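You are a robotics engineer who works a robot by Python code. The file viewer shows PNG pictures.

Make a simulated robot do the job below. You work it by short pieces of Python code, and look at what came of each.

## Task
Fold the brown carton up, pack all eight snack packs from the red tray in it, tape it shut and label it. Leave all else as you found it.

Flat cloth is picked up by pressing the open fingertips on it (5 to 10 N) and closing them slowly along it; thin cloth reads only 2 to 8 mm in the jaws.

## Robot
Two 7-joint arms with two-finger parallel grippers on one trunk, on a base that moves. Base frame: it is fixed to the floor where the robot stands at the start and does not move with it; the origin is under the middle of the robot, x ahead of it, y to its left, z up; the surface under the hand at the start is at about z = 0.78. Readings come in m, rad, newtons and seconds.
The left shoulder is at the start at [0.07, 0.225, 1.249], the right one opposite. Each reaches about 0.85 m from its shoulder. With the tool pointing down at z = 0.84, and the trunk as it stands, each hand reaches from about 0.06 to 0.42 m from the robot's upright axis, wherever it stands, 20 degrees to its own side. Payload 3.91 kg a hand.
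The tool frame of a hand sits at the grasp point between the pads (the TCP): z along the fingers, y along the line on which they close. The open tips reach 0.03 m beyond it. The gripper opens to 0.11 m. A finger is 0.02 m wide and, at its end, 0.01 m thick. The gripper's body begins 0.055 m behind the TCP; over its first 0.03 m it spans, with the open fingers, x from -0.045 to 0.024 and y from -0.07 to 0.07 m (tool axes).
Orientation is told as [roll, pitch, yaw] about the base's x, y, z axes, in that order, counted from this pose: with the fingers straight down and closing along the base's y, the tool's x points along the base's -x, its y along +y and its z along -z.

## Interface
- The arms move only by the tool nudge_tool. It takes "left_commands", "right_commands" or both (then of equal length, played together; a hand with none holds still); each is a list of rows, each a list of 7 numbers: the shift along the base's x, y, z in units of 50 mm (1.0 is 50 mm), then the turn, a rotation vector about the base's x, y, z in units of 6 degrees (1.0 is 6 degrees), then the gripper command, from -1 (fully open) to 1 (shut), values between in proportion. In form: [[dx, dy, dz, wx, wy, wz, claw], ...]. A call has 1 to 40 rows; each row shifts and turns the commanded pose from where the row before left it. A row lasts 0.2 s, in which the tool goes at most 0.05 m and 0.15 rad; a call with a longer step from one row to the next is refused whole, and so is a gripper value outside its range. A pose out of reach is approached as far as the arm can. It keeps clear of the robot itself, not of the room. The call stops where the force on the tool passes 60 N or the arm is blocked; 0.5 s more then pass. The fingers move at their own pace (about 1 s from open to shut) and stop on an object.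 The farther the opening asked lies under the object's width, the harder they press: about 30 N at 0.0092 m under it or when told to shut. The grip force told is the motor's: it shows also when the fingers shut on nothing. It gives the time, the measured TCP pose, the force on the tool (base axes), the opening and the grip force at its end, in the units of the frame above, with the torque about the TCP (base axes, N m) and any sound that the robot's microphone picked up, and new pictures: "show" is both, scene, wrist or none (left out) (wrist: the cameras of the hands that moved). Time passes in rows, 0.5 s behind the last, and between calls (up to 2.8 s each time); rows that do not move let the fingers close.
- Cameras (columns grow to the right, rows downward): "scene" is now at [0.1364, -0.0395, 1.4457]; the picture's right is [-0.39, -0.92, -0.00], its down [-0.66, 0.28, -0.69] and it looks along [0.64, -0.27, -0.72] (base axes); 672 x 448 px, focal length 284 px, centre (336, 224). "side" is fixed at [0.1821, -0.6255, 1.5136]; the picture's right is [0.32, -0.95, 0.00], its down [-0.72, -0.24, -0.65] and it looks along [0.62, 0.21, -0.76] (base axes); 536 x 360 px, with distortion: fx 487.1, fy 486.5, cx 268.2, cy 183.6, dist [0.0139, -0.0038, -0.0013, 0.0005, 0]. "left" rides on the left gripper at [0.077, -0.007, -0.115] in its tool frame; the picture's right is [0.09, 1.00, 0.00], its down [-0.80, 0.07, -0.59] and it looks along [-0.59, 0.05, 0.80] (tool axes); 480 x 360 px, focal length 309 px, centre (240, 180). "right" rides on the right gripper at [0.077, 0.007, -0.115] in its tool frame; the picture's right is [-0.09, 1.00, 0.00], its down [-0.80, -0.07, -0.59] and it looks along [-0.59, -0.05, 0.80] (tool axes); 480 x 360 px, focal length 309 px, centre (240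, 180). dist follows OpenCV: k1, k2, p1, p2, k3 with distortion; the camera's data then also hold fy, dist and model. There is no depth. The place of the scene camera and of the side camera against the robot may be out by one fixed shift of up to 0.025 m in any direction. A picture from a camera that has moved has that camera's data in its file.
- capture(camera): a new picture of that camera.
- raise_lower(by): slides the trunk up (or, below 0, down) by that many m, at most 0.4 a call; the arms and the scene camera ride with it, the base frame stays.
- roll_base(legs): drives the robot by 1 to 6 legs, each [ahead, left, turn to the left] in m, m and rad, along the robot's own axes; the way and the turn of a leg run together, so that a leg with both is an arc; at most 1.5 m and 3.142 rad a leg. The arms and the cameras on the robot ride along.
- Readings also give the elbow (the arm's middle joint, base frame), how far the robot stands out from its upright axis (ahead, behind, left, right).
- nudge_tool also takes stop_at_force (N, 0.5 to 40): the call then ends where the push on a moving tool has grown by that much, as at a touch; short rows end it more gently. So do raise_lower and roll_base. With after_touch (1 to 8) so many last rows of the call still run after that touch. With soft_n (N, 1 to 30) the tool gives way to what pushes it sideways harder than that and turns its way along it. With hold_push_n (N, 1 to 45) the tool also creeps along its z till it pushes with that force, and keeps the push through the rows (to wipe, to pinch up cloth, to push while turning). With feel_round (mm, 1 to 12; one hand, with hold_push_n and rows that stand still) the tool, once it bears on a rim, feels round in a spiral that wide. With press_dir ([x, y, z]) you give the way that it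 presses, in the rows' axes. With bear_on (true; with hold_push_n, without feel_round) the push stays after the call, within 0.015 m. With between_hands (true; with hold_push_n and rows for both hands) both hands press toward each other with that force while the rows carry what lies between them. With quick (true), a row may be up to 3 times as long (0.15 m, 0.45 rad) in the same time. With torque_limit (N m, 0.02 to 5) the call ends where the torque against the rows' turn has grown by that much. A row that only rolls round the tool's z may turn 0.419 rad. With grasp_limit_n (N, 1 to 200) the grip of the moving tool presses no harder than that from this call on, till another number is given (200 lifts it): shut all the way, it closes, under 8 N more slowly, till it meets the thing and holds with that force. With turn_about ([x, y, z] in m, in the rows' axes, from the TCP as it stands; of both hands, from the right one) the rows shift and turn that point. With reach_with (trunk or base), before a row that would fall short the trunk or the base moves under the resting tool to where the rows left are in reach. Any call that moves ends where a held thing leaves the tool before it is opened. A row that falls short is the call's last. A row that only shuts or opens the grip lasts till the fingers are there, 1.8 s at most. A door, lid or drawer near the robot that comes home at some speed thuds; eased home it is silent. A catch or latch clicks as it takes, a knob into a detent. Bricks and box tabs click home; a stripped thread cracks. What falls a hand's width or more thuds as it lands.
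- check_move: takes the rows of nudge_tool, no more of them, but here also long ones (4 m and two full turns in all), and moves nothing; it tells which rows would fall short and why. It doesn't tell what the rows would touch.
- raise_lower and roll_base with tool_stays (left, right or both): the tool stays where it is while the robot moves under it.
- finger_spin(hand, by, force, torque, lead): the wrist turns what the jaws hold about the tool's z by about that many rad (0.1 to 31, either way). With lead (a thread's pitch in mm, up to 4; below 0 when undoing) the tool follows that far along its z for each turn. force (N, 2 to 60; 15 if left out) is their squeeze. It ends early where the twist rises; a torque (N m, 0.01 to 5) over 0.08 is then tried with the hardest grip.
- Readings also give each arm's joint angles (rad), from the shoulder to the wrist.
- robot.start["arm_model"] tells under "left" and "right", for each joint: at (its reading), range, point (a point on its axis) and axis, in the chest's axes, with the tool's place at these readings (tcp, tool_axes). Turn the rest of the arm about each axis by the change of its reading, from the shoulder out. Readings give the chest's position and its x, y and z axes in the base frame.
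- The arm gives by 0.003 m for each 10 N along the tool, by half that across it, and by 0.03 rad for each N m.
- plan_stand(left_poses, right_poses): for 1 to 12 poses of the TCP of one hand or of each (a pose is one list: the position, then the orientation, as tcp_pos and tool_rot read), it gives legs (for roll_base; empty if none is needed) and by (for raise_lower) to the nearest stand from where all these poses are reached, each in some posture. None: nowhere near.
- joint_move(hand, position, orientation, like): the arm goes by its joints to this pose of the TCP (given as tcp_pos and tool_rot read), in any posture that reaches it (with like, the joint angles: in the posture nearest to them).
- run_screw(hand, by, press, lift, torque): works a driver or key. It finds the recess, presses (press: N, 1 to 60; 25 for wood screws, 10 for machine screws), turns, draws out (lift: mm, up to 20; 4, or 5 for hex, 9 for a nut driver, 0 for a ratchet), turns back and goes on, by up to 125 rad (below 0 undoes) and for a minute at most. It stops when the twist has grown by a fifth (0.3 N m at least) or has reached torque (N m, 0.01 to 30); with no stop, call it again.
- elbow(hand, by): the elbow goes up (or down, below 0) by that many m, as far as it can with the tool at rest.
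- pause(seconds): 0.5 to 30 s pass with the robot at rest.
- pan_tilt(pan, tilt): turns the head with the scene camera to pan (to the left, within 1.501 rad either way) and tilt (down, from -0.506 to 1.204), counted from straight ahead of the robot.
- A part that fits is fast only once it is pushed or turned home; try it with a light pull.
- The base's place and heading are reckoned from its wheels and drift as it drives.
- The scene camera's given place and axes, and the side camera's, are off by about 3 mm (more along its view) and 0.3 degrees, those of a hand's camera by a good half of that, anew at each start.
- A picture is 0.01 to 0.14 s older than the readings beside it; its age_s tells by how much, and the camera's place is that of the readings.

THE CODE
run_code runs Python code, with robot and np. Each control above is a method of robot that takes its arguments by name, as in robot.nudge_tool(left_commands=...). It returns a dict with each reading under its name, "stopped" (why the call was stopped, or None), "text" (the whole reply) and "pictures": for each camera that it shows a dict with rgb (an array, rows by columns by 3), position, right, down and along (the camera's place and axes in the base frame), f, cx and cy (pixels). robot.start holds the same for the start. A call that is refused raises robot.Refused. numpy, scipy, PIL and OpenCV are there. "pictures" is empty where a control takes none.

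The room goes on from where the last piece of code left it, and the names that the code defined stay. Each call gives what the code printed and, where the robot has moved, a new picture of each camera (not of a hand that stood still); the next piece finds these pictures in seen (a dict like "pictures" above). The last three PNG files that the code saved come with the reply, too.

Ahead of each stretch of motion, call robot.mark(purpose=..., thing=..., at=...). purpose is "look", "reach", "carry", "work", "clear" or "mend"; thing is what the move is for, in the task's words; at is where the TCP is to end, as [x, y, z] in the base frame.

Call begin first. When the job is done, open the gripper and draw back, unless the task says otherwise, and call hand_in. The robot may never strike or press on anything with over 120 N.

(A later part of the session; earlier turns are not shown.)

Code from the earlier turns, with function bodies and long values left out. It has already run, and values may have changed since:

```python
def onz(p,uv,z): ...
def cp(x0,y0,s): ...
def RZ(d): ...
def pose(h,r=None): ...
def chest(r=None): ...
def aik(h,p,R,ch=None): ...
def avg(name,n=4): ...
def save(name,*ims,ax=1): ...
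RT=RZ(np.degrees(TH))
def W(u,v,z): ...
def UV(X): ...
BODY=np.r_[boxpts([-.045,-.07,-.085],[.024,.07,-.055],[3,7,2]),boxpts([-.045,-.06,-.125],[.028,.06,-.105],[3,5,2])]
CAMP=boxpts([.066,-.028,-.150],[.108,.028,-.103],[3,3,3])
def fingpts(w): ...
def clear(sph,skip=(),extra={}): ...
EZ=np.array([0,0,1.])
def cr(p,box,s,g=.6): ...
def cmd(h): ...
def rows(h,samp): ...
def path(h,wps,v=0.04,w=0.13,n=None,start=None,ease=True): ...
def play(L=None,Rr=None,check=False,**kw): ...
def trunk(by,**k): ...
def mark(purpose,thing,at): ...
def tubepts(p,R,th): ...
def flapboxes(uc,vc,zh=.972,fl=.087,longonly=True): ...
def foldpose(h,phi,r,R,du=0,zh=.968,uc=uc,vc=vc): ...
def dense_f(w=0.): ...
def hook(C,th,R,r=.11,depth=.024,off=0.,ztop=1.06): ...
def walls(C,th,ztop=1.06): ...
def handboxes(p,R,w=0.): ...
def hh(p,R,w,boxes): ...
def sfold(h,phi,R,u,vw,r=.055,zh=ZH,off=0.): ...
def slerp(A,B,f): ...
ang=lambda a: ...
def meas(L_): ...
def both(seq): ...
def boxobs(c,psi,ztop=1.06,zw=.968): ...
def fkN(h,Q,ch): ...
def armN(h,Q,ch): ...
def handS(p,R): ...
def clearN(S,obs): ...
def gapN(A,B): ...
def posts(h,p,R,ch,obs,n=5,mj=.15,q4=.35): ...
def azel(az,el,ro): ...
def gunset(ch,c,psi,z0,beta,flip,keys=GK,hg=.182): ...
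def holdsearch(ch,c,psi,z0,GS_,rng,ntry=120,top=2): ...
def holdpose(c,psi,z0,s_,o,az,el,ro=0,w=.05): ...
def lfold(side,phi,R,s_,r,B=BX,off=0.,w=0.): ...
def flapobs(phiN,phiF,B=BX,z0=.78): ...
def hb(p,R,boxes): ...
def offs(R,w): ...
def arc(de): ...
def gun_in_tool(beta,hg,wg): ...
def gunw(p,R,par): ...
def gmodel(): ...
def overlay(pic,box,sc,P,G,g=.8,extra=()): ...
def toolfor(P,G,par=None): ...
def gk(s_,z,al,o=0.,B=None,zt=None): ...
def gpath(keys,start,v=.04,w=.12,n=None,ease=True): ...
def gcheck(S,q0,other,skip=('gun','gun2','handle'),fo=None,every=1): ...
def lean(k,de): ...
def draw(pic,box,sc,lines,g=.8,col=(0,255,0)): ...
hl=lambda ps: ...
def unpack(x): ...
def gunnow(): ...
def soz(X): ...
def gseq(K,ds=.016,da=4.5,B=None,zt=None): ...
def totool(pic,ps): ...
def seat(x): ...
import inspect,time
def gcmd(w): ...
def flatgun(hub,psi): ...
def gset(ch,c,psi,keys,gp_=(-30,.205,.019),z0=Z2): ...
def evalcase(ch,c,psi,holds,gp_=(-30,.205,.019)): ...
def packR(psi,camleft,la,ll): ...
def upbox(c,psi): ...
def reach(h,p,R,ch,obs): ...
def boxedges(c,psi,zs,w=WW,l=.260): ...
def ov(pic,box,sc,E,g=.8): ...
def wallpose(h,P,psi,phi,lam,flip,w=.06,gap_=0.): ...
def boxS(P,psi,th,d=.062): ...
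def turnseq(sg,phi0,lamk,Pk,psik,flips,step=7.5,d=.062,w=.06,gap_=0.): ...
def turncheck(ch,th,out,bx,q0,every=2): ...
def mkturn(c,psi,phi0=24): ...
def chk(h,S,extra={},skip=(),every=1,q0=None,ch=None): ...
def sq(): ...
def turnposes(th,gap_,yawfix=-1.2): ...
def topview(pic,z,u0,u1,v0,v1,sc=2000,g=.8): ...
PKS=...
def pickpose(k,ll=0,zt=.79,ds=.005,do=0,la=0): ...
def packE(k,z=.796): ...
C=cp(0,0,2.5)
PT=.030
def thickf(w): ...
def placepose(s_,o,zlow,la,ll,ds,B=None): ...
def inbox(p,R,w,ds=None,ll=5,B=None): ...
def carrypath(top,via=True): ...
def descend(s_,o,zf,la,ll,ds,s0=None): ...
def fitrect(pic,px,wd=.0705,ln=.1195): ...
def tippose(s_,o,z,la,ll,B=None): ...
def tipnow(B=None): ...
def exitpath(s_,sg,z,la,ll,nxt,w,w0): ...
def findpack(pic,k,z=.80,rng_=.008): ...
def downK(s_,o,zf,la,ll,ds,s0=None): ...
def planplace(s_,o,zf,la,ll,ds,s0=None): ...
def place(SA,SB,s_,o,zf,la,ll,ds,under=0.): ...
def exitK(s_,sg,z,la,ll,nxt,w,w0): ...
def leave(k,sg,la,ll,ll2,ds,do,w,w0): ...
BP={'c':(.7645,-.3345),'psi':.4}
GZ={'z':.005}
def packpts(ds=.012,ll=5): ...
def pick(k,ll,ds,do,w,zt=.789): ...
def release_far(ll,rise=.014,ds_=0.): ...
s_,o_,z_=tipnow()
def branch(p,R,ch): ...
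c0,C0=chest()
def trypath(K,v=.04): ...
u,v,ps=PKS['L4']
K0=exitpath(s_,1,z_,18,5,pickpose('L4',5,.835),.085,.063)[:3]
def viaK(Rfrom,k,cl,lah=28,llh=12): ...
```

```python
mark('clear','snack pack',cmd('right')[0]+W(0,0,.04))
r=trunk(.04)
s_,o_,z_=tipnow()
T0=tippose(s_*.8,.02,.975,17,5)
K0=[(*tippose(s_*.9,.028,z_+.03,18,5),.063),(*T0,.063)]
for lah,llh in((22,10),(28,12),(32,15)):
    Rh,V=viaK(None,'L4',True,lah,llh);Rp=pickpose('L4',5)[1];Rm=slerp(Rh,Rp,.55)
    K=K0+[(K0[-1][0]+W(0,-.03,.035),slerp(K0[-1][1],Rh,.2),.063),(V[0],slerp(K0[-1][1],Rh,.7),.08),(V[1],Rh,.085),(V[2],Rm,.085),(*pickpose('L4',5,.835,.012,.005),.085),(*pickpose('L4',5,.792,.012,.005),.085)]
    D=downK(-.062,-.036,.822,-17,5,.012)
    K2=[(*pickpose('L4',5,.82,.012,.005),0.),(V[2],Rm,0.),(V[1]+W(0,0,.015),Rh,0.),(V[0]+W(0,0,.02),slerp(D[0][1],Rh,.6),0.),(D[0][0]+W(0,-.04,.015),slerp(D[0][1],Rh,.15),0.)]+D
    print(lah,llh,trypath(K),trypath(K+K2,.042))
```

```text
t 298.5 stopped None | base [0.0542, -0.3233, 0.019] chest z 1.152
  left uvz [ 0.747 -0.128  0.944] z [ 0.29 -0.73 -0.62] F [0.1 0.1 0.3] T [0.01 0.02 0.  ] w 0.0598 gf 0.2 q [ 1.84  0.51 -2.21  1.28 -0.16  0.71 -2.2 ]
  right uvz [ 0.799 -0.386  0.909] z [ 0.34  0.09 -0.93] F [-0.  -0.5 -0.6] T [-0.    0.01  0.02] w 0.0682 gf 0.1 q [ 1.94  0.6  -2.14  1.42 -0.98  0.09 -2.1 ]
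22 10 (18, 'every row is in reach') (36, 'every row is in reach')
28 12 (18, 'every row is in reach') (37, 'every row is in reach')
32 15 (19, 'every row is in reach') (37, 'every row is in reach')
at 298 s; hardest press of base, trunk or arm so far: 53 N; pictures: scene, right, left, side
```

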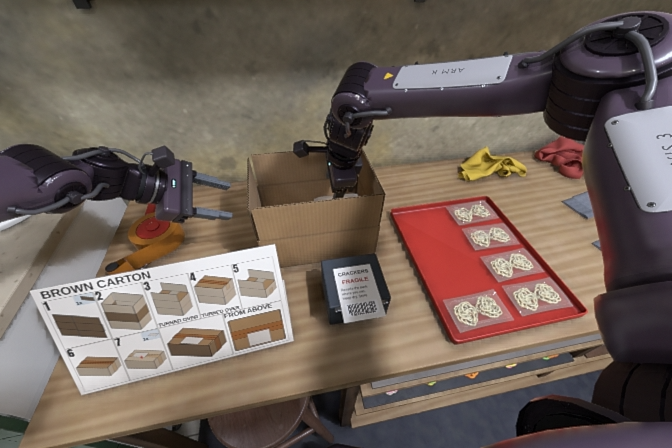

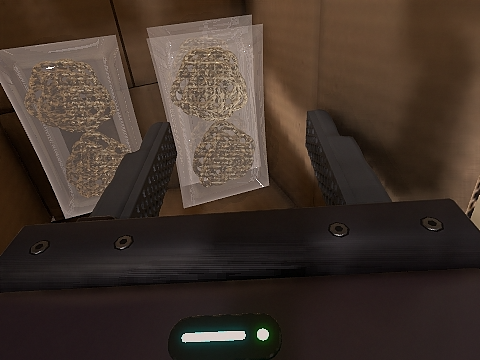

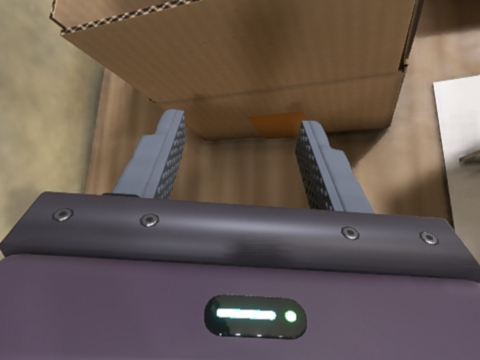

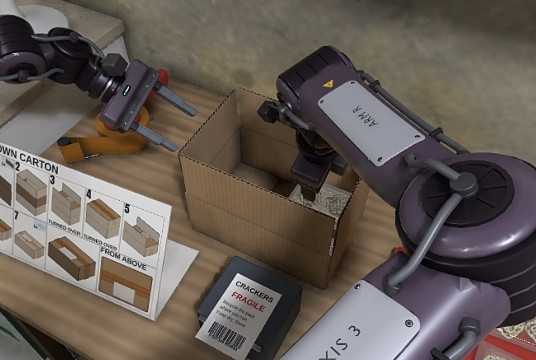

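```python
def handclear(S,w,extra=(),skip=('tray','table')):
    X=np.r_[fingpts(w),BODY,CAMP]
    if len(extra): X=np.r_[X,extra]
    return [clear(np.c_[X@x[1].T+x[0],np.zeros(len(X))],skip,upbox(BP['c'],BP['psi'])) for x in S]
Rh,V=viaK(None,'L4',True,30,13);Rp=pickpose('L4',5)[1];Rm=slerp(Rh,Rp,.55)
K=K0+[(K0[-1][0]+W(0,-.03,.035),slerp(K0[-1][1],Rh,.2),.063),(V[0],slerp(K0[-1][1],Rh,.7),.08),(V[1],Rh,.085),(V[2],Rm,.085),(*pickpose('L4',5,.835,.012,.005),.085)]
S=path('right',K,v=.04);hc=handclear(S,.068);print(hc)
assert min(hc)[0]>.003
mark('reach','snack pack',pickpose('L4',5,.792,.012,.005)[0]);r=play(None,S+[S[-1]])
rr=avg('right',3);findpack(rr,'L4');save('a.png',ov(rr,(0,0,480,300),2.5,[packE('L4',.80)]))
```

```text
[(0.01, 'far'), (0.02, 'far'), (0.029, 'far'), (0.053, 'far'), (0.033, 'rightw'), (0.025, 'rightw'), (0.032, 'near'), (0.053, 'rightw'), (0.074, 'rightw'), (0.086, 'rightw'), (0.106, 'rightw'), (0.128, 'rightw'), (0.151, 'rightw'), (0.162, 'disp'), (0.163, 'disp'), (0.153, 'disp'), (0.142, 'disp')]
t 303.2 stopped None | base [0.054, -0.3234, 0.019] chest z 1.1548
  left uvz [ 0.747 -0.129  0.943] z [ 0.28 -0.73 -0.62] F [ 0.5 -0.  -0.2] T [-0.01  0.02 -0.02] w 0.0598 gf 0.1 q [ 1.84  0.5  -2.22  1.26 -0.13  0.71 -2.19]
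  right uvz [ 0.497 -0.625  0.864] z [-0.    0.08 -1.  ] F [-0.4  0.6  0. ] T [0.02 0.02 0.02] w 0.0852 gf 0.1 q [ 1.5   1.78 -1.61  2.23 -1.41  0.02 -2.55]
  dev right [ 0.6 -3.  -1.3] mm 0.2 deg
L4 shift -0.003 0.002 0.5 score 14.3
at 303 s; hardest press of base, trunk or arm so far: 53 N; pictures: scene, right, side, a.png
```

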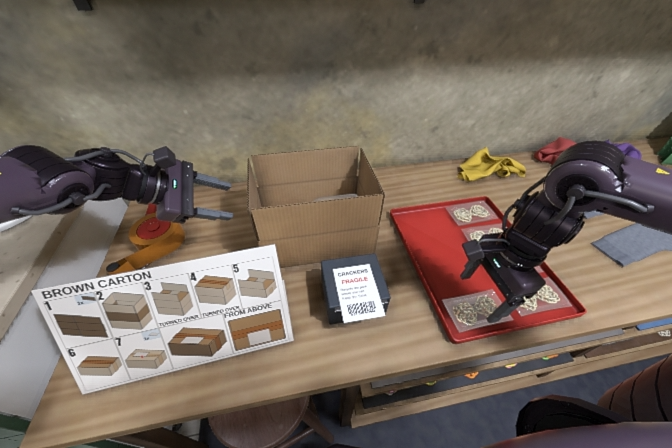

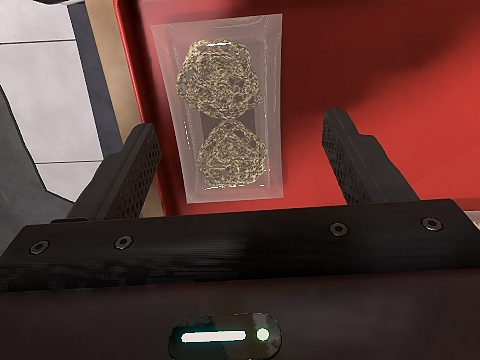

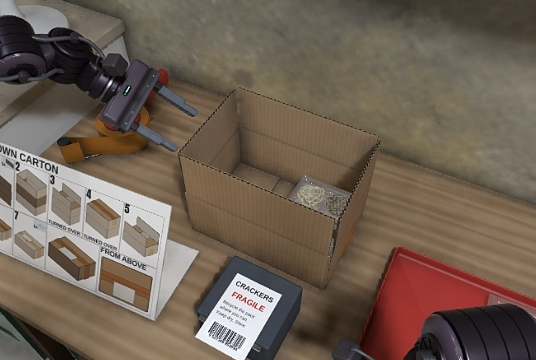

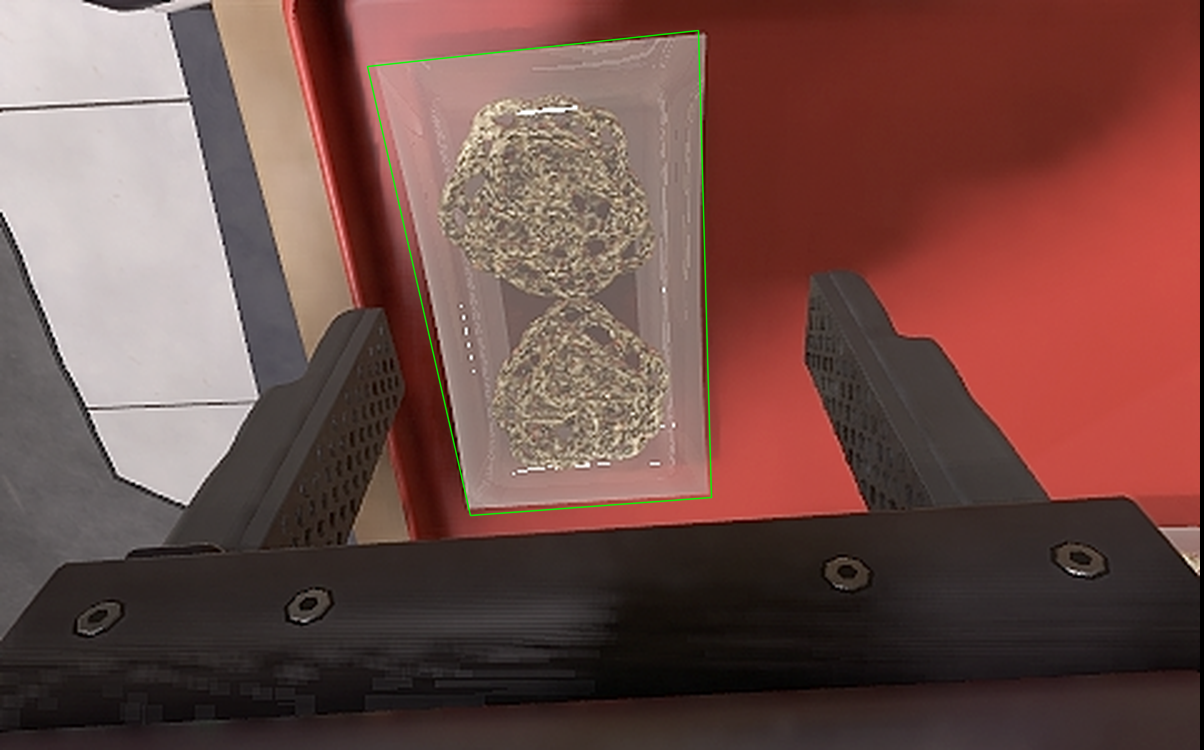

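```python
ok=pick('L4',5,.012,.007,.085,.793);print(ok)
def planplace2(k,cl,s_,o,zf,la,ll,ds,lah=30,llh=13,s0=None):
    p,R=cmd('right');Rh,V=viaK(None,k,cl,lah,llh);D=downK(s_,o,zf,la,ll,ds,s0)
    K=[(p+W(0,0,.03),R,0.),(V[2],slerp(Rh,R,.55),0.),(V[1]+W(0,0,.02),Rh,0.),(V[0]+W(0,0,.025),slerp(D[0][1],Rh,.6),0.),(D[0][0]+W(0,-.04,.02),slerp(D[0][1],Rh,.15),0.),D[0]]
    S1_=path('right',K,v=.042);S2_=path('right',D[1:],v=.03,start=S1_[-1])
    print('carry clearance',min(handclear(S1_,.07,packpts(ds,ll))),len(S1_),len(S2_))
    for x in S2_: print(UV(x[0]),inbox(x[0],x[1],.07,ds,ll))
    play(None,S1_+S2_+[(*placepose(s_,o,zf,la,ll,ds),1.)],check=True);return S1_,S2_
if ok: SA,SB=planplace2('L4',True,-.062,-.037,.820,-17,5,.012)
```

```text
t 306.1 stopped None | base [0.0542, -0.3233, 0.019] chest z 1.1549
  left uvz [ 0.748 -0.128  0.944] z [ 0.28 -0.73 -0.62] F [ 0.3 -0.   1. ] T [ 0.01  0.   -0.02] w 0.0598 gf 0.1 q [ 1.84  0.5  -2.22  1.27 -0.13  0.71 -2.19]
  right uvz [ 0.496 -0.619  0.823] z [-0.    0.08 -1.  ] F [ 0.  -0.6  0.2] T [-0.    0.02  0.  ] w 0.0852 gf 0.1 q [ 1.41  1.74 -1.69  2.19 -1.26 -0.07 -2.57]
  dev right [ 1.4 -0.3 -0.4] mm 0.3 deg
t 307.6 stopped None | base [0.0541, -0.3234, 0.019] chest z 1.1549
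  left uvz [ 0.747 -0.129  0.943] z [ 0.28 -0.73 -0.62] F [-0.1 -0.1  0.3] T [-0.01 -0.03  0.  ] w 0.0598 gf 0.0 q [ 1.84  0.5  -2.22  1.26 -0.13  0.71 -2.19]
  right uvz [ 0.495 -0.62   0.822] z [-0.    0.09 -1.  ] F [0.1 0.1 0.1] T [0.   0.04 0.  ] w 0.0691 gf 7.6 q [ 1.41  1.74 -1.69  2.19 -1.26 -0.06 -2.57]
  dev right [ 0.2 -1.5 -1.2] mm 0.2 deg
ds now 0.0127 grip z 0.0078
True
carry clearance (0.036, 'rightw') 15 7
[ 0.758 -0.368  1.022] None
[ 0.757 -0.371  0.996] [0.051 0.031 0.113 0.021]
[ 0.756 -0.374  0.969] [0.043 0.025 0.115 0.019]
[ 0.752 -0.374  0.944] [0.041 0.021 0.115 0.019]
[ 0.746 -0.378  0.918] [0.024 0.015 0.12  0.014]
[ 0.741 -0.383  0.893] [0.02  0.01  0.125 0.009]
[ 0.739 -0.385  0.88 ] [0.021 0.008 0.121 0.007]
every row is in reach
at 308 s; hardest press of base, trunk or arm so far: 53 N; pictures: scene, right, side
```

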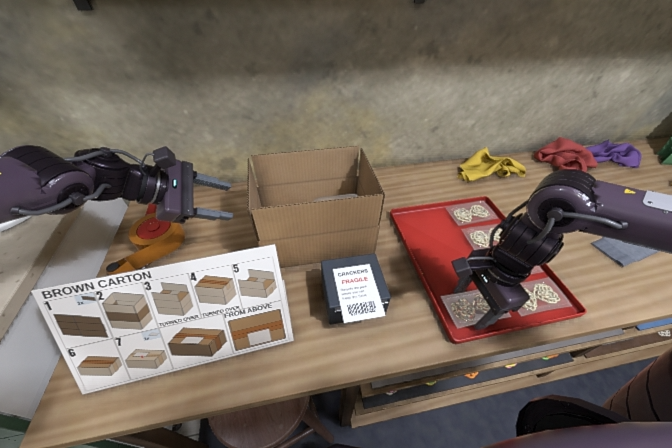

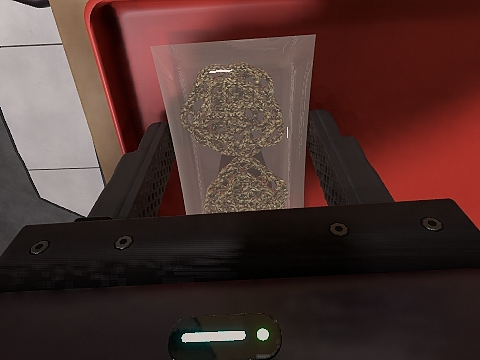

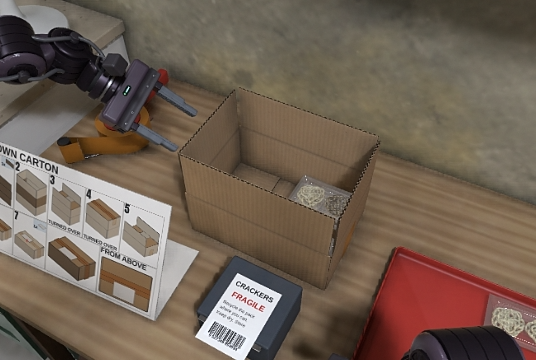

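```python
r=place(SA,SB,-.062,-.038,.820,-17,5,.012,under=.006)
rr=avg('right',2);save('a.png',cr(rr,(0,0,480,300),2.5,.6))
```

```text
t 313.1 stopped None | base [0.0542, -0.3234, 0.019] chest z 1.1521
  left uvz [ 0.747 -0.128  0.944] z [ 0.28 -0.73 -0.62] F [-0.3 -0.1 -0.4] T [ 0.02 -0.03  0.  ] w 0.0598 gf 0.0 q [ 1.85  0.51 -2.22  1.28 -0.15  0.71 -2.2 ]
  right uvz [ 0.738 -0.386  0.879] z [-0.3   0.08 -0.95] F [ 0.4 -0.5 -0.2] T [ 0.   -0.01  0.01] w 0.069 gf 6.2 q [ 1.87  0.25 -2.44  0.94 -1.21  0.97 -2.31]
  dev right [-0.6 -0.5 -1.2] mm 0.5 deg
t 315.4 stopped None | base [0.0542, -0.3233, 0.019] chest z 1.1521
  left uvz [ 0.748 -0.129  0.943] z [ 0.28 -0.73 -0.62] F [ 0.2 -0.3 -0.6] T [-0.01  0.01 -0.02] w 0.0598 gf 0.1 q [ 1.85  0.51 -2.22  1.28 -0.15  0.71 -2.19]
  right uvz [ 0.736 -0.389  0.861] z [-0.3   0.09 -0.95] F [-0.7  0.5 -0.3] T [ 0.02  0.02 -0.03] w 0.069 gf 7.0 q [ 1.84  0.27 -2.42  0.95 -1.18  0.94 -2.29]
  dev right [ 0.1 -1.8  0.9] mm 0.4 deg
lowest 0.8147
at 315 s; hardest press of base, trunk or arm so far: 53 N; pictures: scene, right, side, a.png
```

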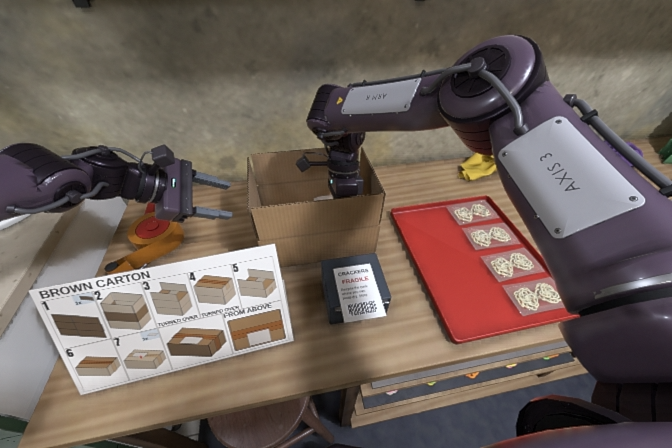

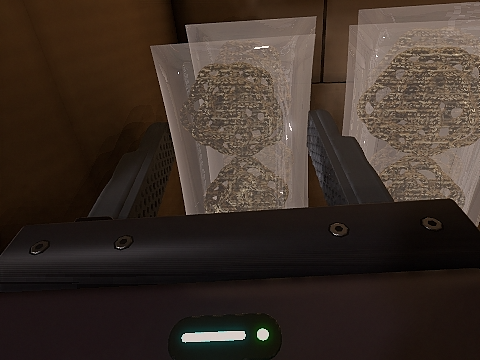

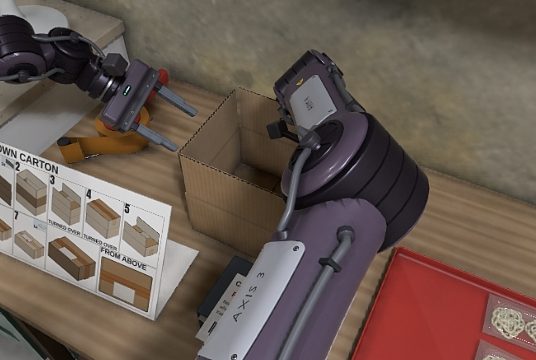

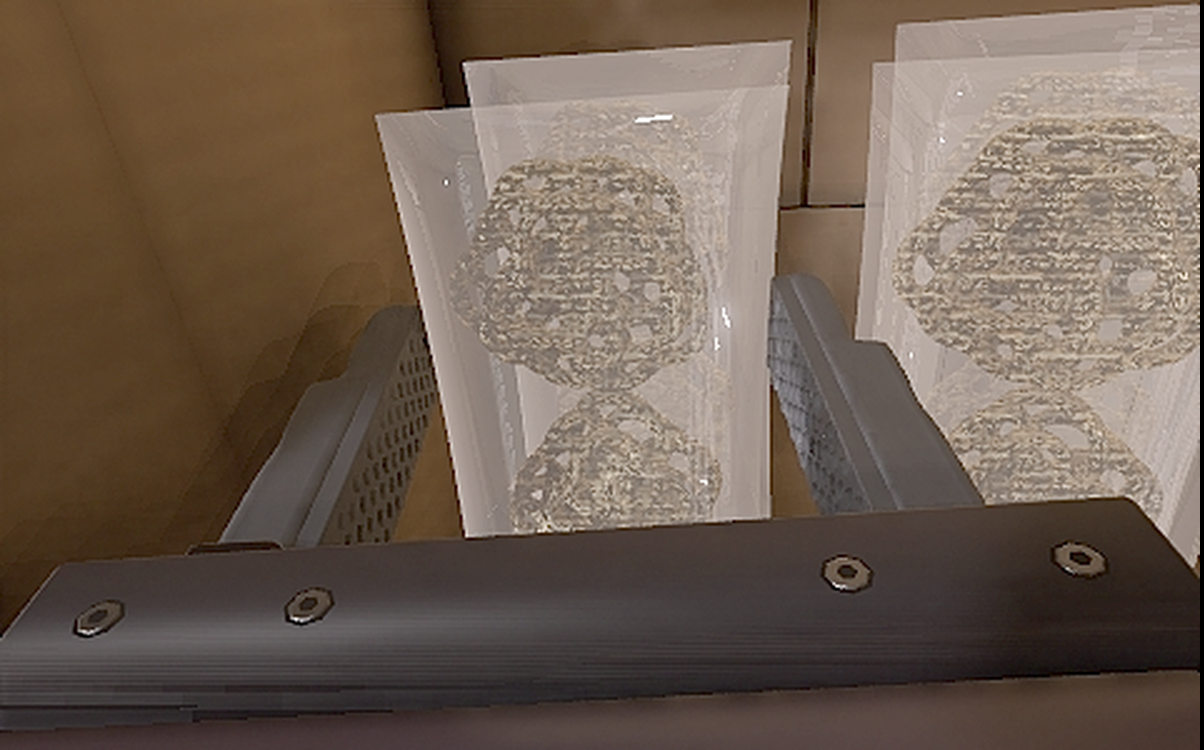

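```python
p,R=cmd('right');g=gcmd(.076);mark('clear','snack pack',p+W(0,0,.004))
r=play(None,[(p,R,g),(p+W(0,0,.004),R,g)])
rr=avg('right',2);save('b.png',cr(rr,(0,0,480,300),2,.6))
s_,o_,z_=tipnow()
T=tippose(s_*.8,-.008,.975,-4,5)
K0=[(*tippose(s_*.95,-.031,z_+.03,-15.5,5),.076),(*tippose(s_*.85,-.02,z_+.075,-11,5),.076),(*T,.076)]
CL={'v':False}
def pickpose(k,ll=0,zt=.79,ds=.005,do=0,la=0):
    u,v,ps=PKS[k];R=packR(ps,CL['v'],la,ll);M=RT@RZ(ps)
    return W(u,v,zt)+ds*M[:,1]+do*M[:,0]-.03*R[:,2],R
def packpts(ds=.012,ll=5):
    R=packR(0,CL['v'],0,ll);M=RT;c=W(0,0,PT/2-GZ['z'])-ds*M[:,1]+.03*R[:,2]
    return np.array([c+sx*.035*M[:,0]+sy*.06*M[:,1]+sz*PT/2*EZ for sx in(1,-1) for sy in(1,-1) for sz in(1,-1)])@R
def placepose(s_,o,zlow,la,ll,ds,B=None):
    B=B or BP;M=RT@RZ(B['psi']);R=packR(B['psi'],CL['v'],la,ll)
    p=W(*B['c'],0)+(s_+ds)*M[:,1]+o*M[:,0]-.03*R[:,2];p[2]=zlow-(packpts(ds,ll)@R.T)[:,2].min()
    return p,R
def tippose(s_,o,z,la,ll,B=None):
    B=B or BP;M=RT@RZ(B['psi']);R=packR(B['psi'],CL['v'],la,ll)
    return W(*B['c'],z)+s_*M[:,1]+o*M[:,0]-.03*R[:,2],R
Rh=packR(1,True,20,10);nx=pickpose('R2',12,.835,.008,0)
K=K0+[(T[0]+W(0,-.015,.04),slerp(T[1],Rh,.3)@RZ(8),.076),(W(.74,-.47,1.065),slerp(T[1],Rh,.9)@RZ(55),.077),(W(.71,-.60,1.02),Rh@RZ(110),.077),(W(.68,-.72,.94),packR(1,True,12,11)@RZ(160),.077),(nx[0]+W(0,0,.025),nx[1],.077),(*nx,.077)]
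S=path('right',K,v=.04,w=.14);hc=handclear(S,.077);print(len(S),min(hc),hc[:10])
play(None,S,check=True);
```

```text
t 316.6 stopped None | base [0.0542, -0.3233, 0.019] chest z 1.1521
  left uvz [ 0.747 -0.129  0.943] z [ 0.28 -0.73 -0.62] F [-0.6 -0.  -0.8] T [-0.03 -0.01  0.04] w 0.0598 gf 0.1 q [ 1.85  0.51 -2.22  1.28 -0.15  0.71 -2.19]
  right uvz [ 0.736 -0.388  0.864] z [-0.29  0.08 -0.95] F [-0.1 -0.2 -0.2] T [-0.    0.01 -0.01] w 0.0762 gf 0.1 q [ 1.85  0.27 -2.42  0.96 -1.19  0.93 -2.28]
  dev right [ 0.2 -0.6 -0.6] mm 0.4 deg
29 (0.007, 'near') [(0.007, 'near'), (0.016, 'near'), (0.023, 'near'), (0.03, 'near'), (0.044, 'near'), (0.053, 'near'), (0.054, 'near'), (0.056, 'near'), (0.059, 'rightw'), (0.063, 'near')]
every row is in reach
at 317 s; hardest press of base, trunk or arm so far: 53 N; pictures: scene, right, side, b.png
```

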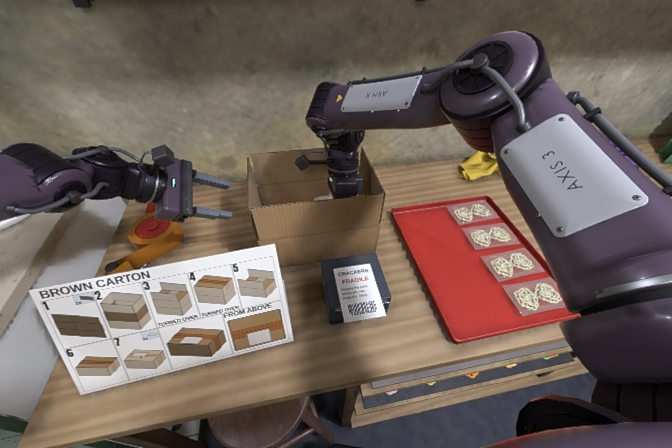

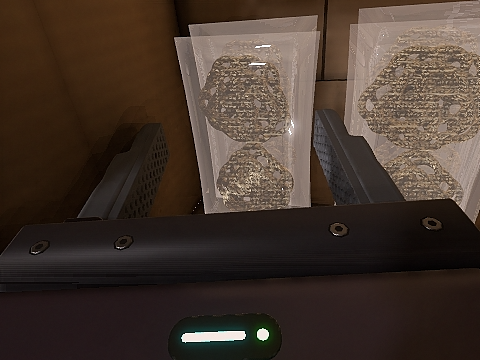

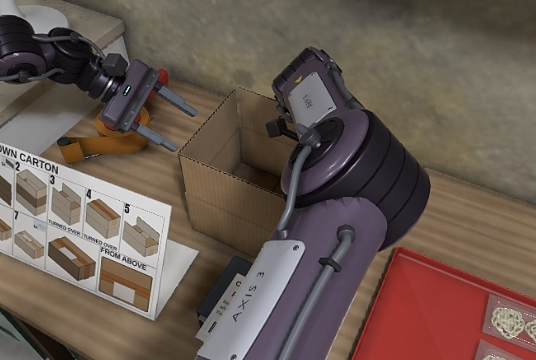

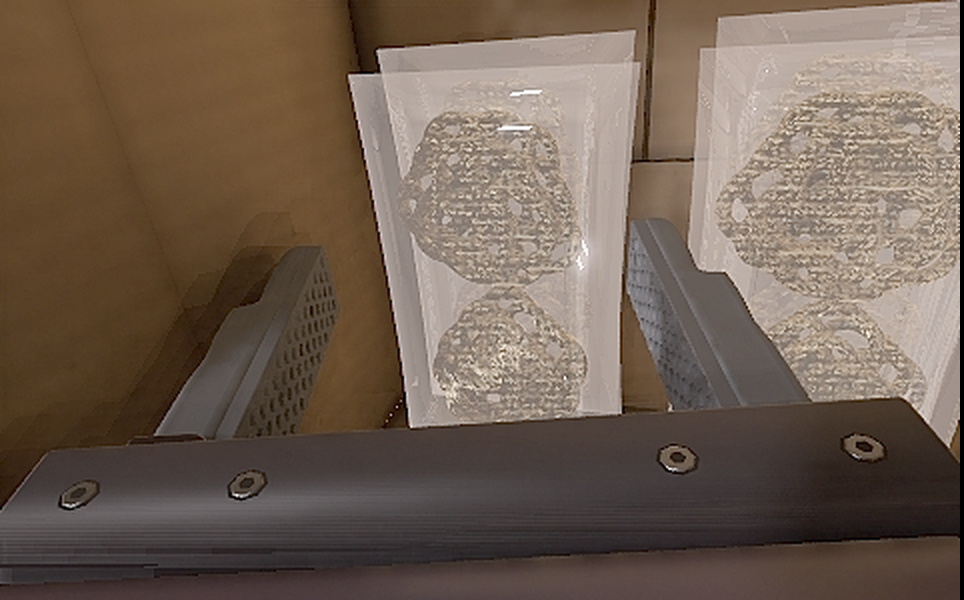

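```python
C2=cp(0,0,2)
for nm,px,z in(('near low',[(378,49),(635,30)],.802),('near up',[(348,74),(640,62)],.830),('far low',[(718,17),(955,2)],.802),('far up',[(700,48),(955,37)],.830)):
    print(nm,[UV(onz(rr,C2(*x),z)) for x in px])
print('flap edge',UV(onz(rr,C2(660,159),.787)))
mark('reach','snack pack',pickpose('R2',12,.789,.008)[0]);r=play(None,S+[S[-1]])
src=inspect.getsource(findpack).replace("ES=[((0,1),.0597,0,.033)]","ES=[((0,1 if CL['v'] else -1),.0597,0,.033)]");exec(src)
rr=avg('right',3);findpack(rr,'R2');save('a.png',ov(rr,(0,0,480,300),2.5,[packE(k,.80) for k in('R1','R2','R3')]))
```

```text
near low [array([ 0.69 , -0.336,  0.802]), array([ 0.762, -0.336,  0.802])]
near up [array([ 0.695, -0.339,  0.83 ]), array([ 0.766, -0.34 ,  0.83 ])]
far low [array([ 0.781, -0.334,  0.802]), array([ 0.829, -0.334,  0.802])]
far up [array([ 0.778, -0.338,  0.83 ]), array([ 0.822, -0.338,  0.83 ])]
flap edge [ 0.769 -0.371  0.787]
t 323.2 stopped None | base [0.0543, -0.3232, 0.019] chest z 1.1512
  left uvz [ 0.747 -0.128  0.944] z [ 0.29 -0.74 -0.61] F [-0.2  0.7 -0.1] T [-0.04  0.   -0.01] w 0.0598 gf 0.1 q [ 1.85  0.52 -2.22  1.28 -0.15  0.71 -2.2 ]
  right uvz [ 0.673 -0.764  0.866] z [-0.01  0.21 -0.98] F [ 0.4 -0.1  0.3] T [0.01 0.02 0.  ] w 0.0762 gf 0.0 q [ 1.99  1.3  -2.24  1.13 -1.36  0.44  0.01]
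  dev right [2.  0.5 1.2] mm 0.1 deg
R2 shift 0.0005 0.012 -0.5 score 11.6
at 323 s; hardest press of base, trunk or arm so far: 53 N; pictures: scene, right, side, a.png
```

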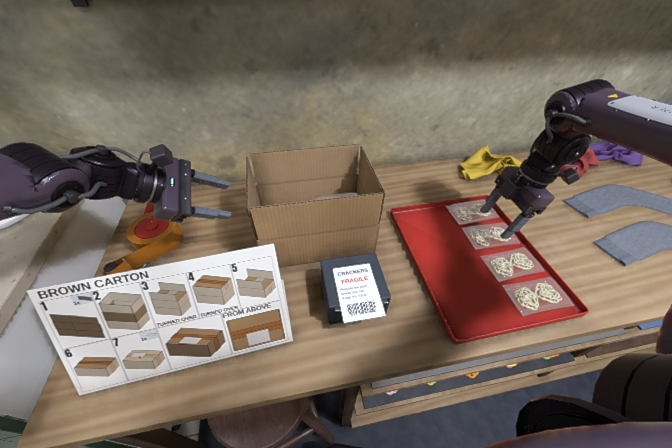

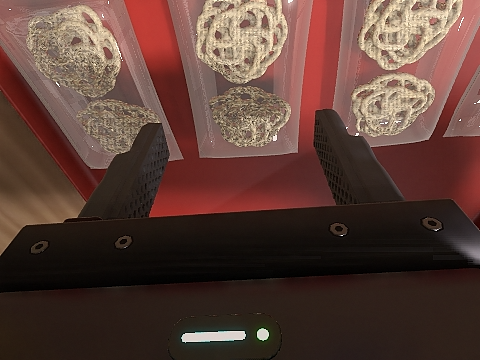

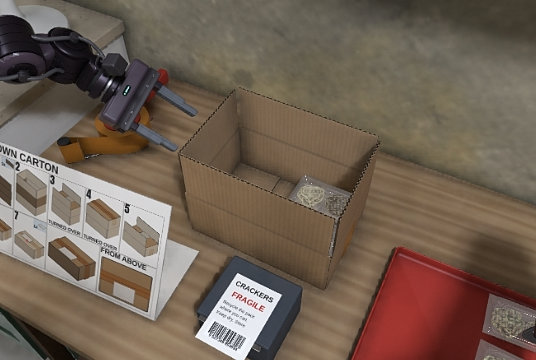

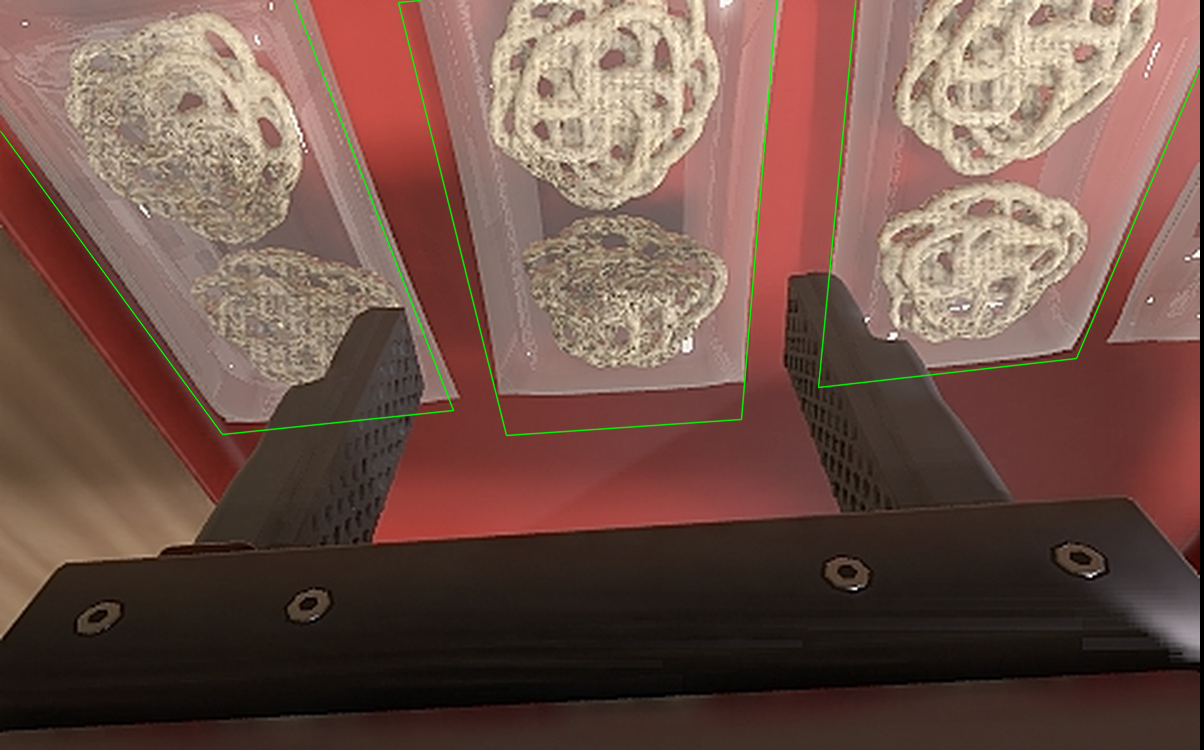

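```python
for z in(.798,.801):
  for nm,px in(('R2 far',[(420,0),(499,394)]),('R2 near',[(778,0),(744,381)]),('R1 near',[(284,0),(458,398)]),('R3 far',[(858,0),(829,272)]),('R3 near',[(1200,75),(1074,349)]),('R4 far',[(1200,165),(1108,342)])):
    print(z,nm,[UV(onz(rr,C(*x),z))[:2].round(4) for x in px])
print(PKS['R2'],UV(pose('right')[0]+.03*pose('right')[1][:,2]))
```

```text
0.798 R2 far [array([ 0.704, -0.814]), array([ 0.706, -0.709])]
0.798 R2 near [array([ 0.636, -0.809]), array([ 0.635, -0.709])]
0.798 R1 near [array([ 0.73 , -0.815]), array([ 0.718, -0.709])]
0.798 R3 far [array([ 0.621, -0.808]), array([ 0.616, -0.745])]
0.798 R3 near [array([ 0.547, -0.788]), array([ 0.544, -0.714])]
0.798 R4 far [array([ 0.536, -0.768]), array([ 0.535, -0.715])]
0.801 R2 far [array([ 0.704, -0.814]), array([ 0.705, -0.712])]
0.801 R2 near [array([ 0.637, -0.81 ]), array([ 0.636, -0.712])]
0.801 R1 near [array([ 0.729, -0.816]), array([ 0.717, -0.712])]
0.801 R3 far [array([ 0.622, -0.809]), array([ 0.617, -0.747])]
0.801 R3 near [array([ 0.549, -0.79 ]), array([ 0.546, -0.716])]
0.801 R4 far [array([ 0.539, -0.769]), array([ 0.537, -0.718])]
(np.float64(0.6717000000000001), np.float64(-0.7545), np.float64(0.8)) [ 0.673 -0.758  0.836]
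at 323 s; hardest press of base, trunk or arm so far: 53 N; pictures: none, as the robot has not moved
```

```python
PKS['R2']=(.6703,-.769,0.);PKS['R1']=(.7595,-.766,5.);PKS['R3']=(.5815,-.772,4.3);PKS['R4']=(.4995,-.775,1.2)
ok=pick('R2',12,.010,0,.077,.79);print(ok)
def downK(s_,o,zf,la,ll,ds,s0=None):
    sg=np.sign(o);zm=max(zf+.075,.875)
    K=[(.995,.05,.008,.2),(.93,.056,.012,.4),(zm,s_-.002,.020,.68),(zf+.04,s_,.029,.9),(zf+.014,s_,abs(o)-.002,1)] if sg<0 else [(.995,.05,.015,1),(.93,.056,.024,1),(zm,s_-.002,.026,1),(zf+.04,s_,.030,1),(zf+.014,s_,abs(o)-.002,1)]
    return [(*placepose(a_,sg*b_,z,la*f_,ll,ds),0.) for z,a_,b_,f_ in K]
def planplace2(k,cl,s_,o,zf,la,ll,ds,lah=25,llh=13,s0=None):
    p,R=cmd('right');Rh,V=viaK(None,k,cl,lah,llh);D=downK(s_,o,zf,la,ll,ds,s0)
    K=[(p+W(0,0,.03),R,0.),(V[2]+W(0,.01,0),slerp(Rh,R,.55),0.),(V[1]+W(0,0,.03),Rh,0.),(V[0]+W(0,0,.03),slerp(D[0][1],Rh,.7),0.),(D[0][0]+W(0,-.06,.025),slerp(D[0][1],Rh,.2),0.),D[0]]
    S1_=path('right',K,v=.044);S2_=path('right',D[1:],v=.024,start=S1_[-1])
    print('carry clearance',min(handclear(S1_,.07,packpts(ds,ll))),len(S1_),len(S2_))
    for x in S2_: print(UV(x[0]),inbox(x[0],x[1],.07,ds,ll))
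    play(None,S1_+S2_+[(*placepose(s_,o,zf,la,ll,ds),1.)],check=True);return S1_,S2_
BP={'c':(.7645,-.332),'psi':.4}
if ok: SA,SB=planplace2('R2',False,.063,.039,.787,17,12,.010)
```

```text
t 325.7 stopped None | base [0.0542, -0.3234, 0.019] chest z 1.1512
  left uvz [ 0.748 -0.129  0.943] z [ 0.29 -0.73 -0.62] F [-0.4  0.6  0. ] T [ 0.03 -0.02  0.02] w 0.0598 gf 0.1 q [ 1.85  0.51 -2.22  1.28 -0.15  0.71 -2.19]
  right uvz [ 0.67  -0.766  0.819] z [-0.01  0.21 -0.98] F [-0.1 -0.7 -0.1] T [-0.01  0.04  0.  ] w 0.0762 gf 0.0 q [ 1.85  1.29 -2.23  1.13 -1.22  0.45  0.06]
  dev right [ 0.4 -0.7  0.1] mm 0.4 deg
t 326.6 stopped None | base [0.0542, -0.3233, 0.019] chest z 1.1512
  left uvz [ 0.747 -0.129  0.944] z [ 0.29 -0.73 -0.62] F [-0.1 -0.  -0.2] T [ 0.02  0.   -0.01] w 0.0598 gf 0.1 q [ 1.85  0.51 -2.22  1.28 -0.15  0.71 -2.19]
  right uvz [ 0.669 -0.766  0.82 ] z [-0.01  0.21 -0.98] F [ 0.2 -0.3  0.2] T [-0.   -0.05 -0.04] w 0.0691 gf 6.3 q [ 1.85  1.29 -2.23  1.13 -1.22  0.45  0.06]
  dev right [ 0.3 -0.8  0.4] mm 0.5 deg
ds now 0.0088 grip z 0.0063
True
carry clearance (0.031, 'leftw') 17 10
[ 0.772 -0.277  1.029] None
[ 0.775 -0.275  1.007] [0.1   0.062 0.014 0.12 ]
[ 0.778 -0.273  0.986] [0.02  0.049 0.012 0.122]
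[ 0.78  -0.271  0.964] [0.018 0.045 0.01  0.124]
[ 0.781 -0.269  0.942] [0.017 0.021 0.008 0.126]
[ 0.781 -0.267  0.921] [0.016 0.015 0.006 0.128]
[ 0.783 -0.266  0.899] [0.015 0.013 0.005 0.066]
[ 0.785 -0.265  0.877] [0.013 0.014 0.004 0.062]
[ 0.79  -0.265  0.856] [0.008 0.017 0.004 0.057]
[ 0.792 -0.265  0.845] [0.005 0.02  0.004 0.057]
every row is in reach
at 327 s; hardest press of base, trunk or arm so far: 53 N; pictures: scene, right, side
```

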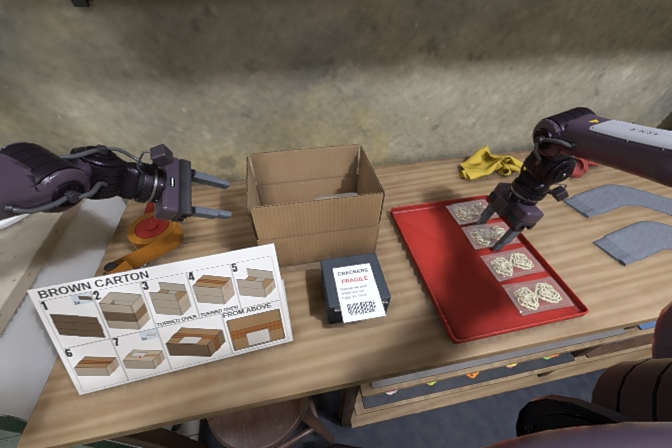

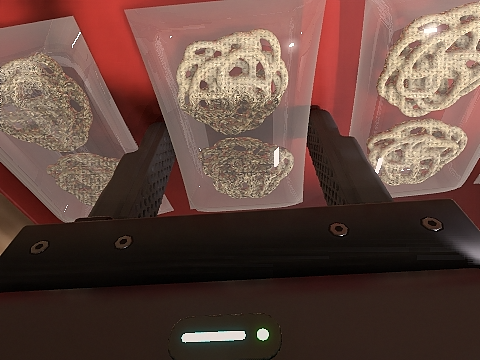

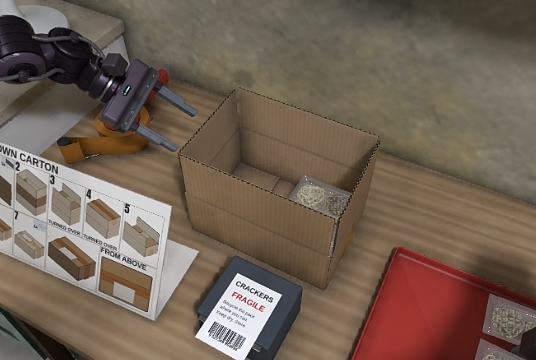

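```python
mark('carry','snack pack',placepose(.063,.039,.787,17,12,.010)[0])
r=play(None,SA+SB[:6])
rr=avg('right',3);E=boxedges((.7625,-.331),.4,(.787,.883),.178,.254)
p,R=pose('right');X=packpts(.009,12)@R.T+p;mid=(X[::2]+X[1::2])/2
save('a.png',ov(rr,(0,0,480,300),2.5,E+[mid[[0,1,3,2,0]]],.6))
print([UV(x) for x in mid])
```

```text
t 331.8 stopped None | base [0.0542, -0.3233, 0.019] chest z 1.1528
  left uvz [ 0.747 -0.129  0.943] z [ 0.29 -0.73 -0.62] F [ 0.3 -0.4  0. ] T [-0.04 -0.03  0.01] w 0.0598 gf 0.0 q [ 1.85  0.51 -2.22  1.28 -0.15  0.71 -2.2 ]
  right uvz [ 0.78  -0.268  0.921] z [ 0.28  0.21 -0.94] F [-0.2  0.5 -0.2] T [-0.    0.01  0.01] w 0.0691 gf 6.2 q [ 1.85  0.42 -1.96  1.31 -1.02  0.14  1.12]
  dev right [-1.2 -1.1  0. ] mm 0.3 deg
[array([ 0.819, -0.211,  0.911]), array([ 0.82 , -0.331,  0.911]), array([ 0.752, -0.211,  0.891]), array([ 0.753, -0.331,  0.891])]
at 332 s; hardest press of base, trunk or arm so far: 53 N; pictures: scene, right, side, a.png
```

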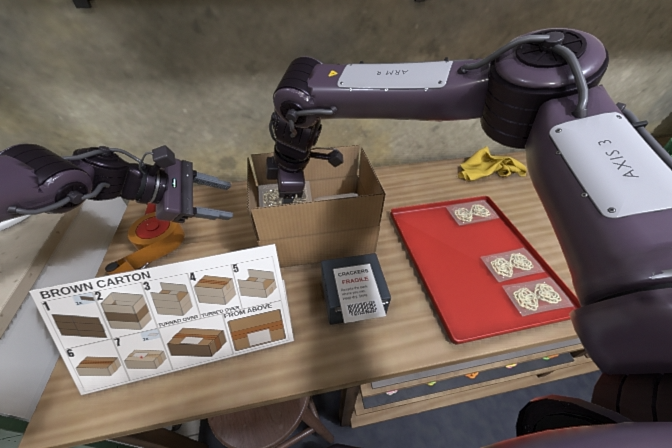

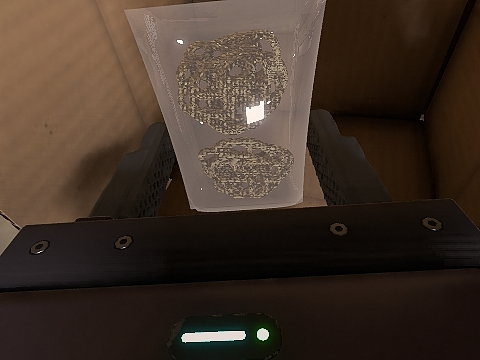

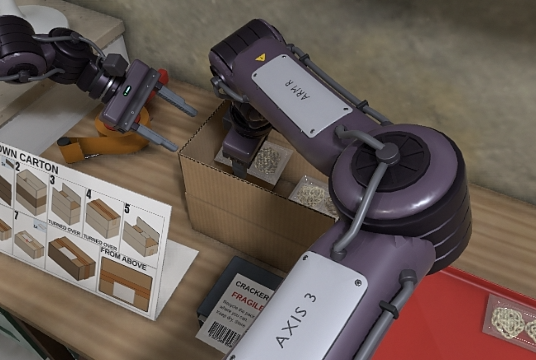

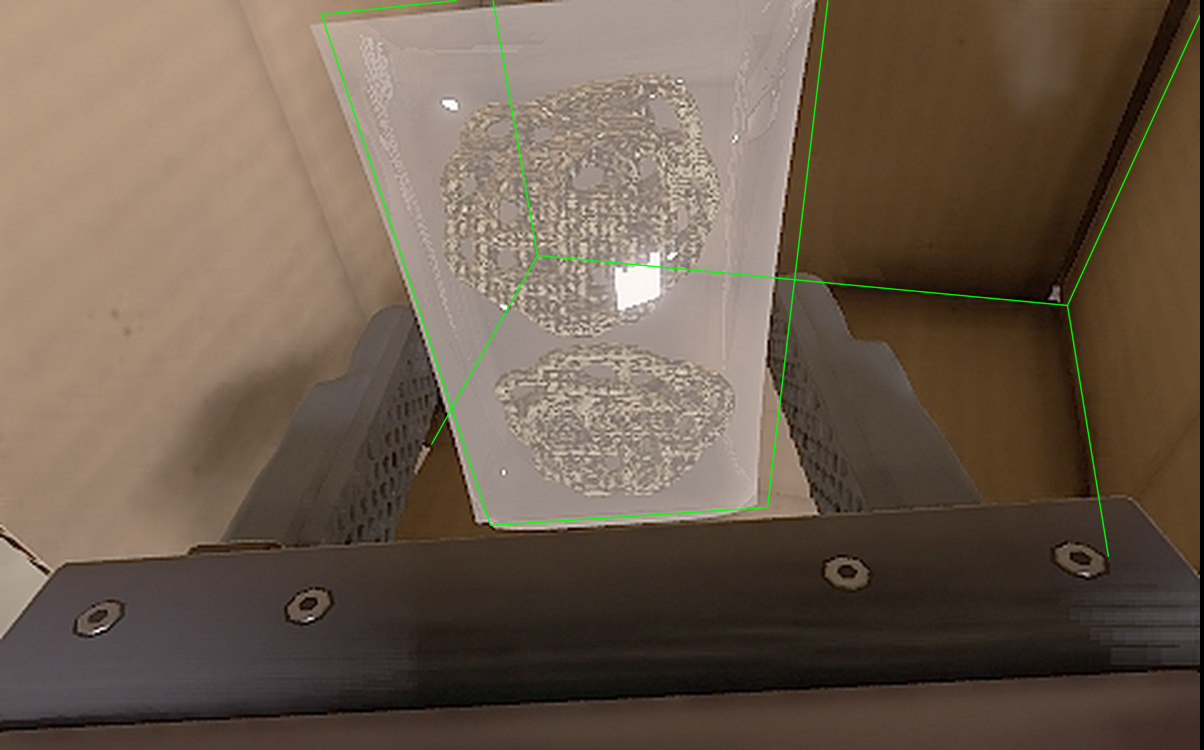

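```python
r=place([],SB[6:],.063,.039,.787,17,12,.010,under=.008)
rr=avg('right',2);save('a.png',cr(rr,(0,0,480,300),2.5,.6))
```

```text
t 333.1 stopped None | base [0.0543, -0.3233, 0.019] chest z 1.1528
  left uvz [ 0.747 -0.129  0.944] z [ 0.29 -0.73 -0.62] F [ 0.6 -0.6 -0.6] T [-0.01  0.02  0.02] w 0.0598 gf 0.0 q [ 1.85  0.51 -2.22  1.28 -0.15  0.71 -2.2 ]
  right uvz [ 0.792 -0.267  0.847] z [ 0.28  0.21 -0.94] F [-0.4  0.3  0.8] T [-0.    0.02  0.  ] w 0.0691 gf 6.2 q [ 1.7   0.37 -1.99  1.2  -0.91  0.08  1.06]
  dev right [-0.5 -2.2  2. ] mm 0.3 deg
t 334.8 stopped stopped in row 6 (right hand): the force on the tool changed by as much as was asked; the commanded pose now lies on the row's line, as far along as the tool got | base [0.0542, -0.3234, 0.019] chest z 1.1527
  left uvz [ 0.747 -0.128  0.944] z [ 0.28 -0.73 -0.62] F [0.4 0.2 0.2] T [ 0.03 -0.    0.01] w 0.0598 gf 0.1 q [ 1.85  0.51 -2.22  1.28 -0.15  0.7  -2.19]
  right uvz [ 0.794 -0.266  0.829] z [ 0.28  0.21 -0.94] F [-0.2  1.   1.2] T [ 0.01  0.04 -0.01] w 0.0691 gf 6.1 q [ 1.66  0.36 -2.    1.16 -0.89  0.08  1.05]
  dev right [-0.5 -0.8  6. ] mm 0.3 deg
lowest 0.7849
at 335 s; hardest press of base, trunk or arm so far: 53 N; pictures: scene, right, side, a.png
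```

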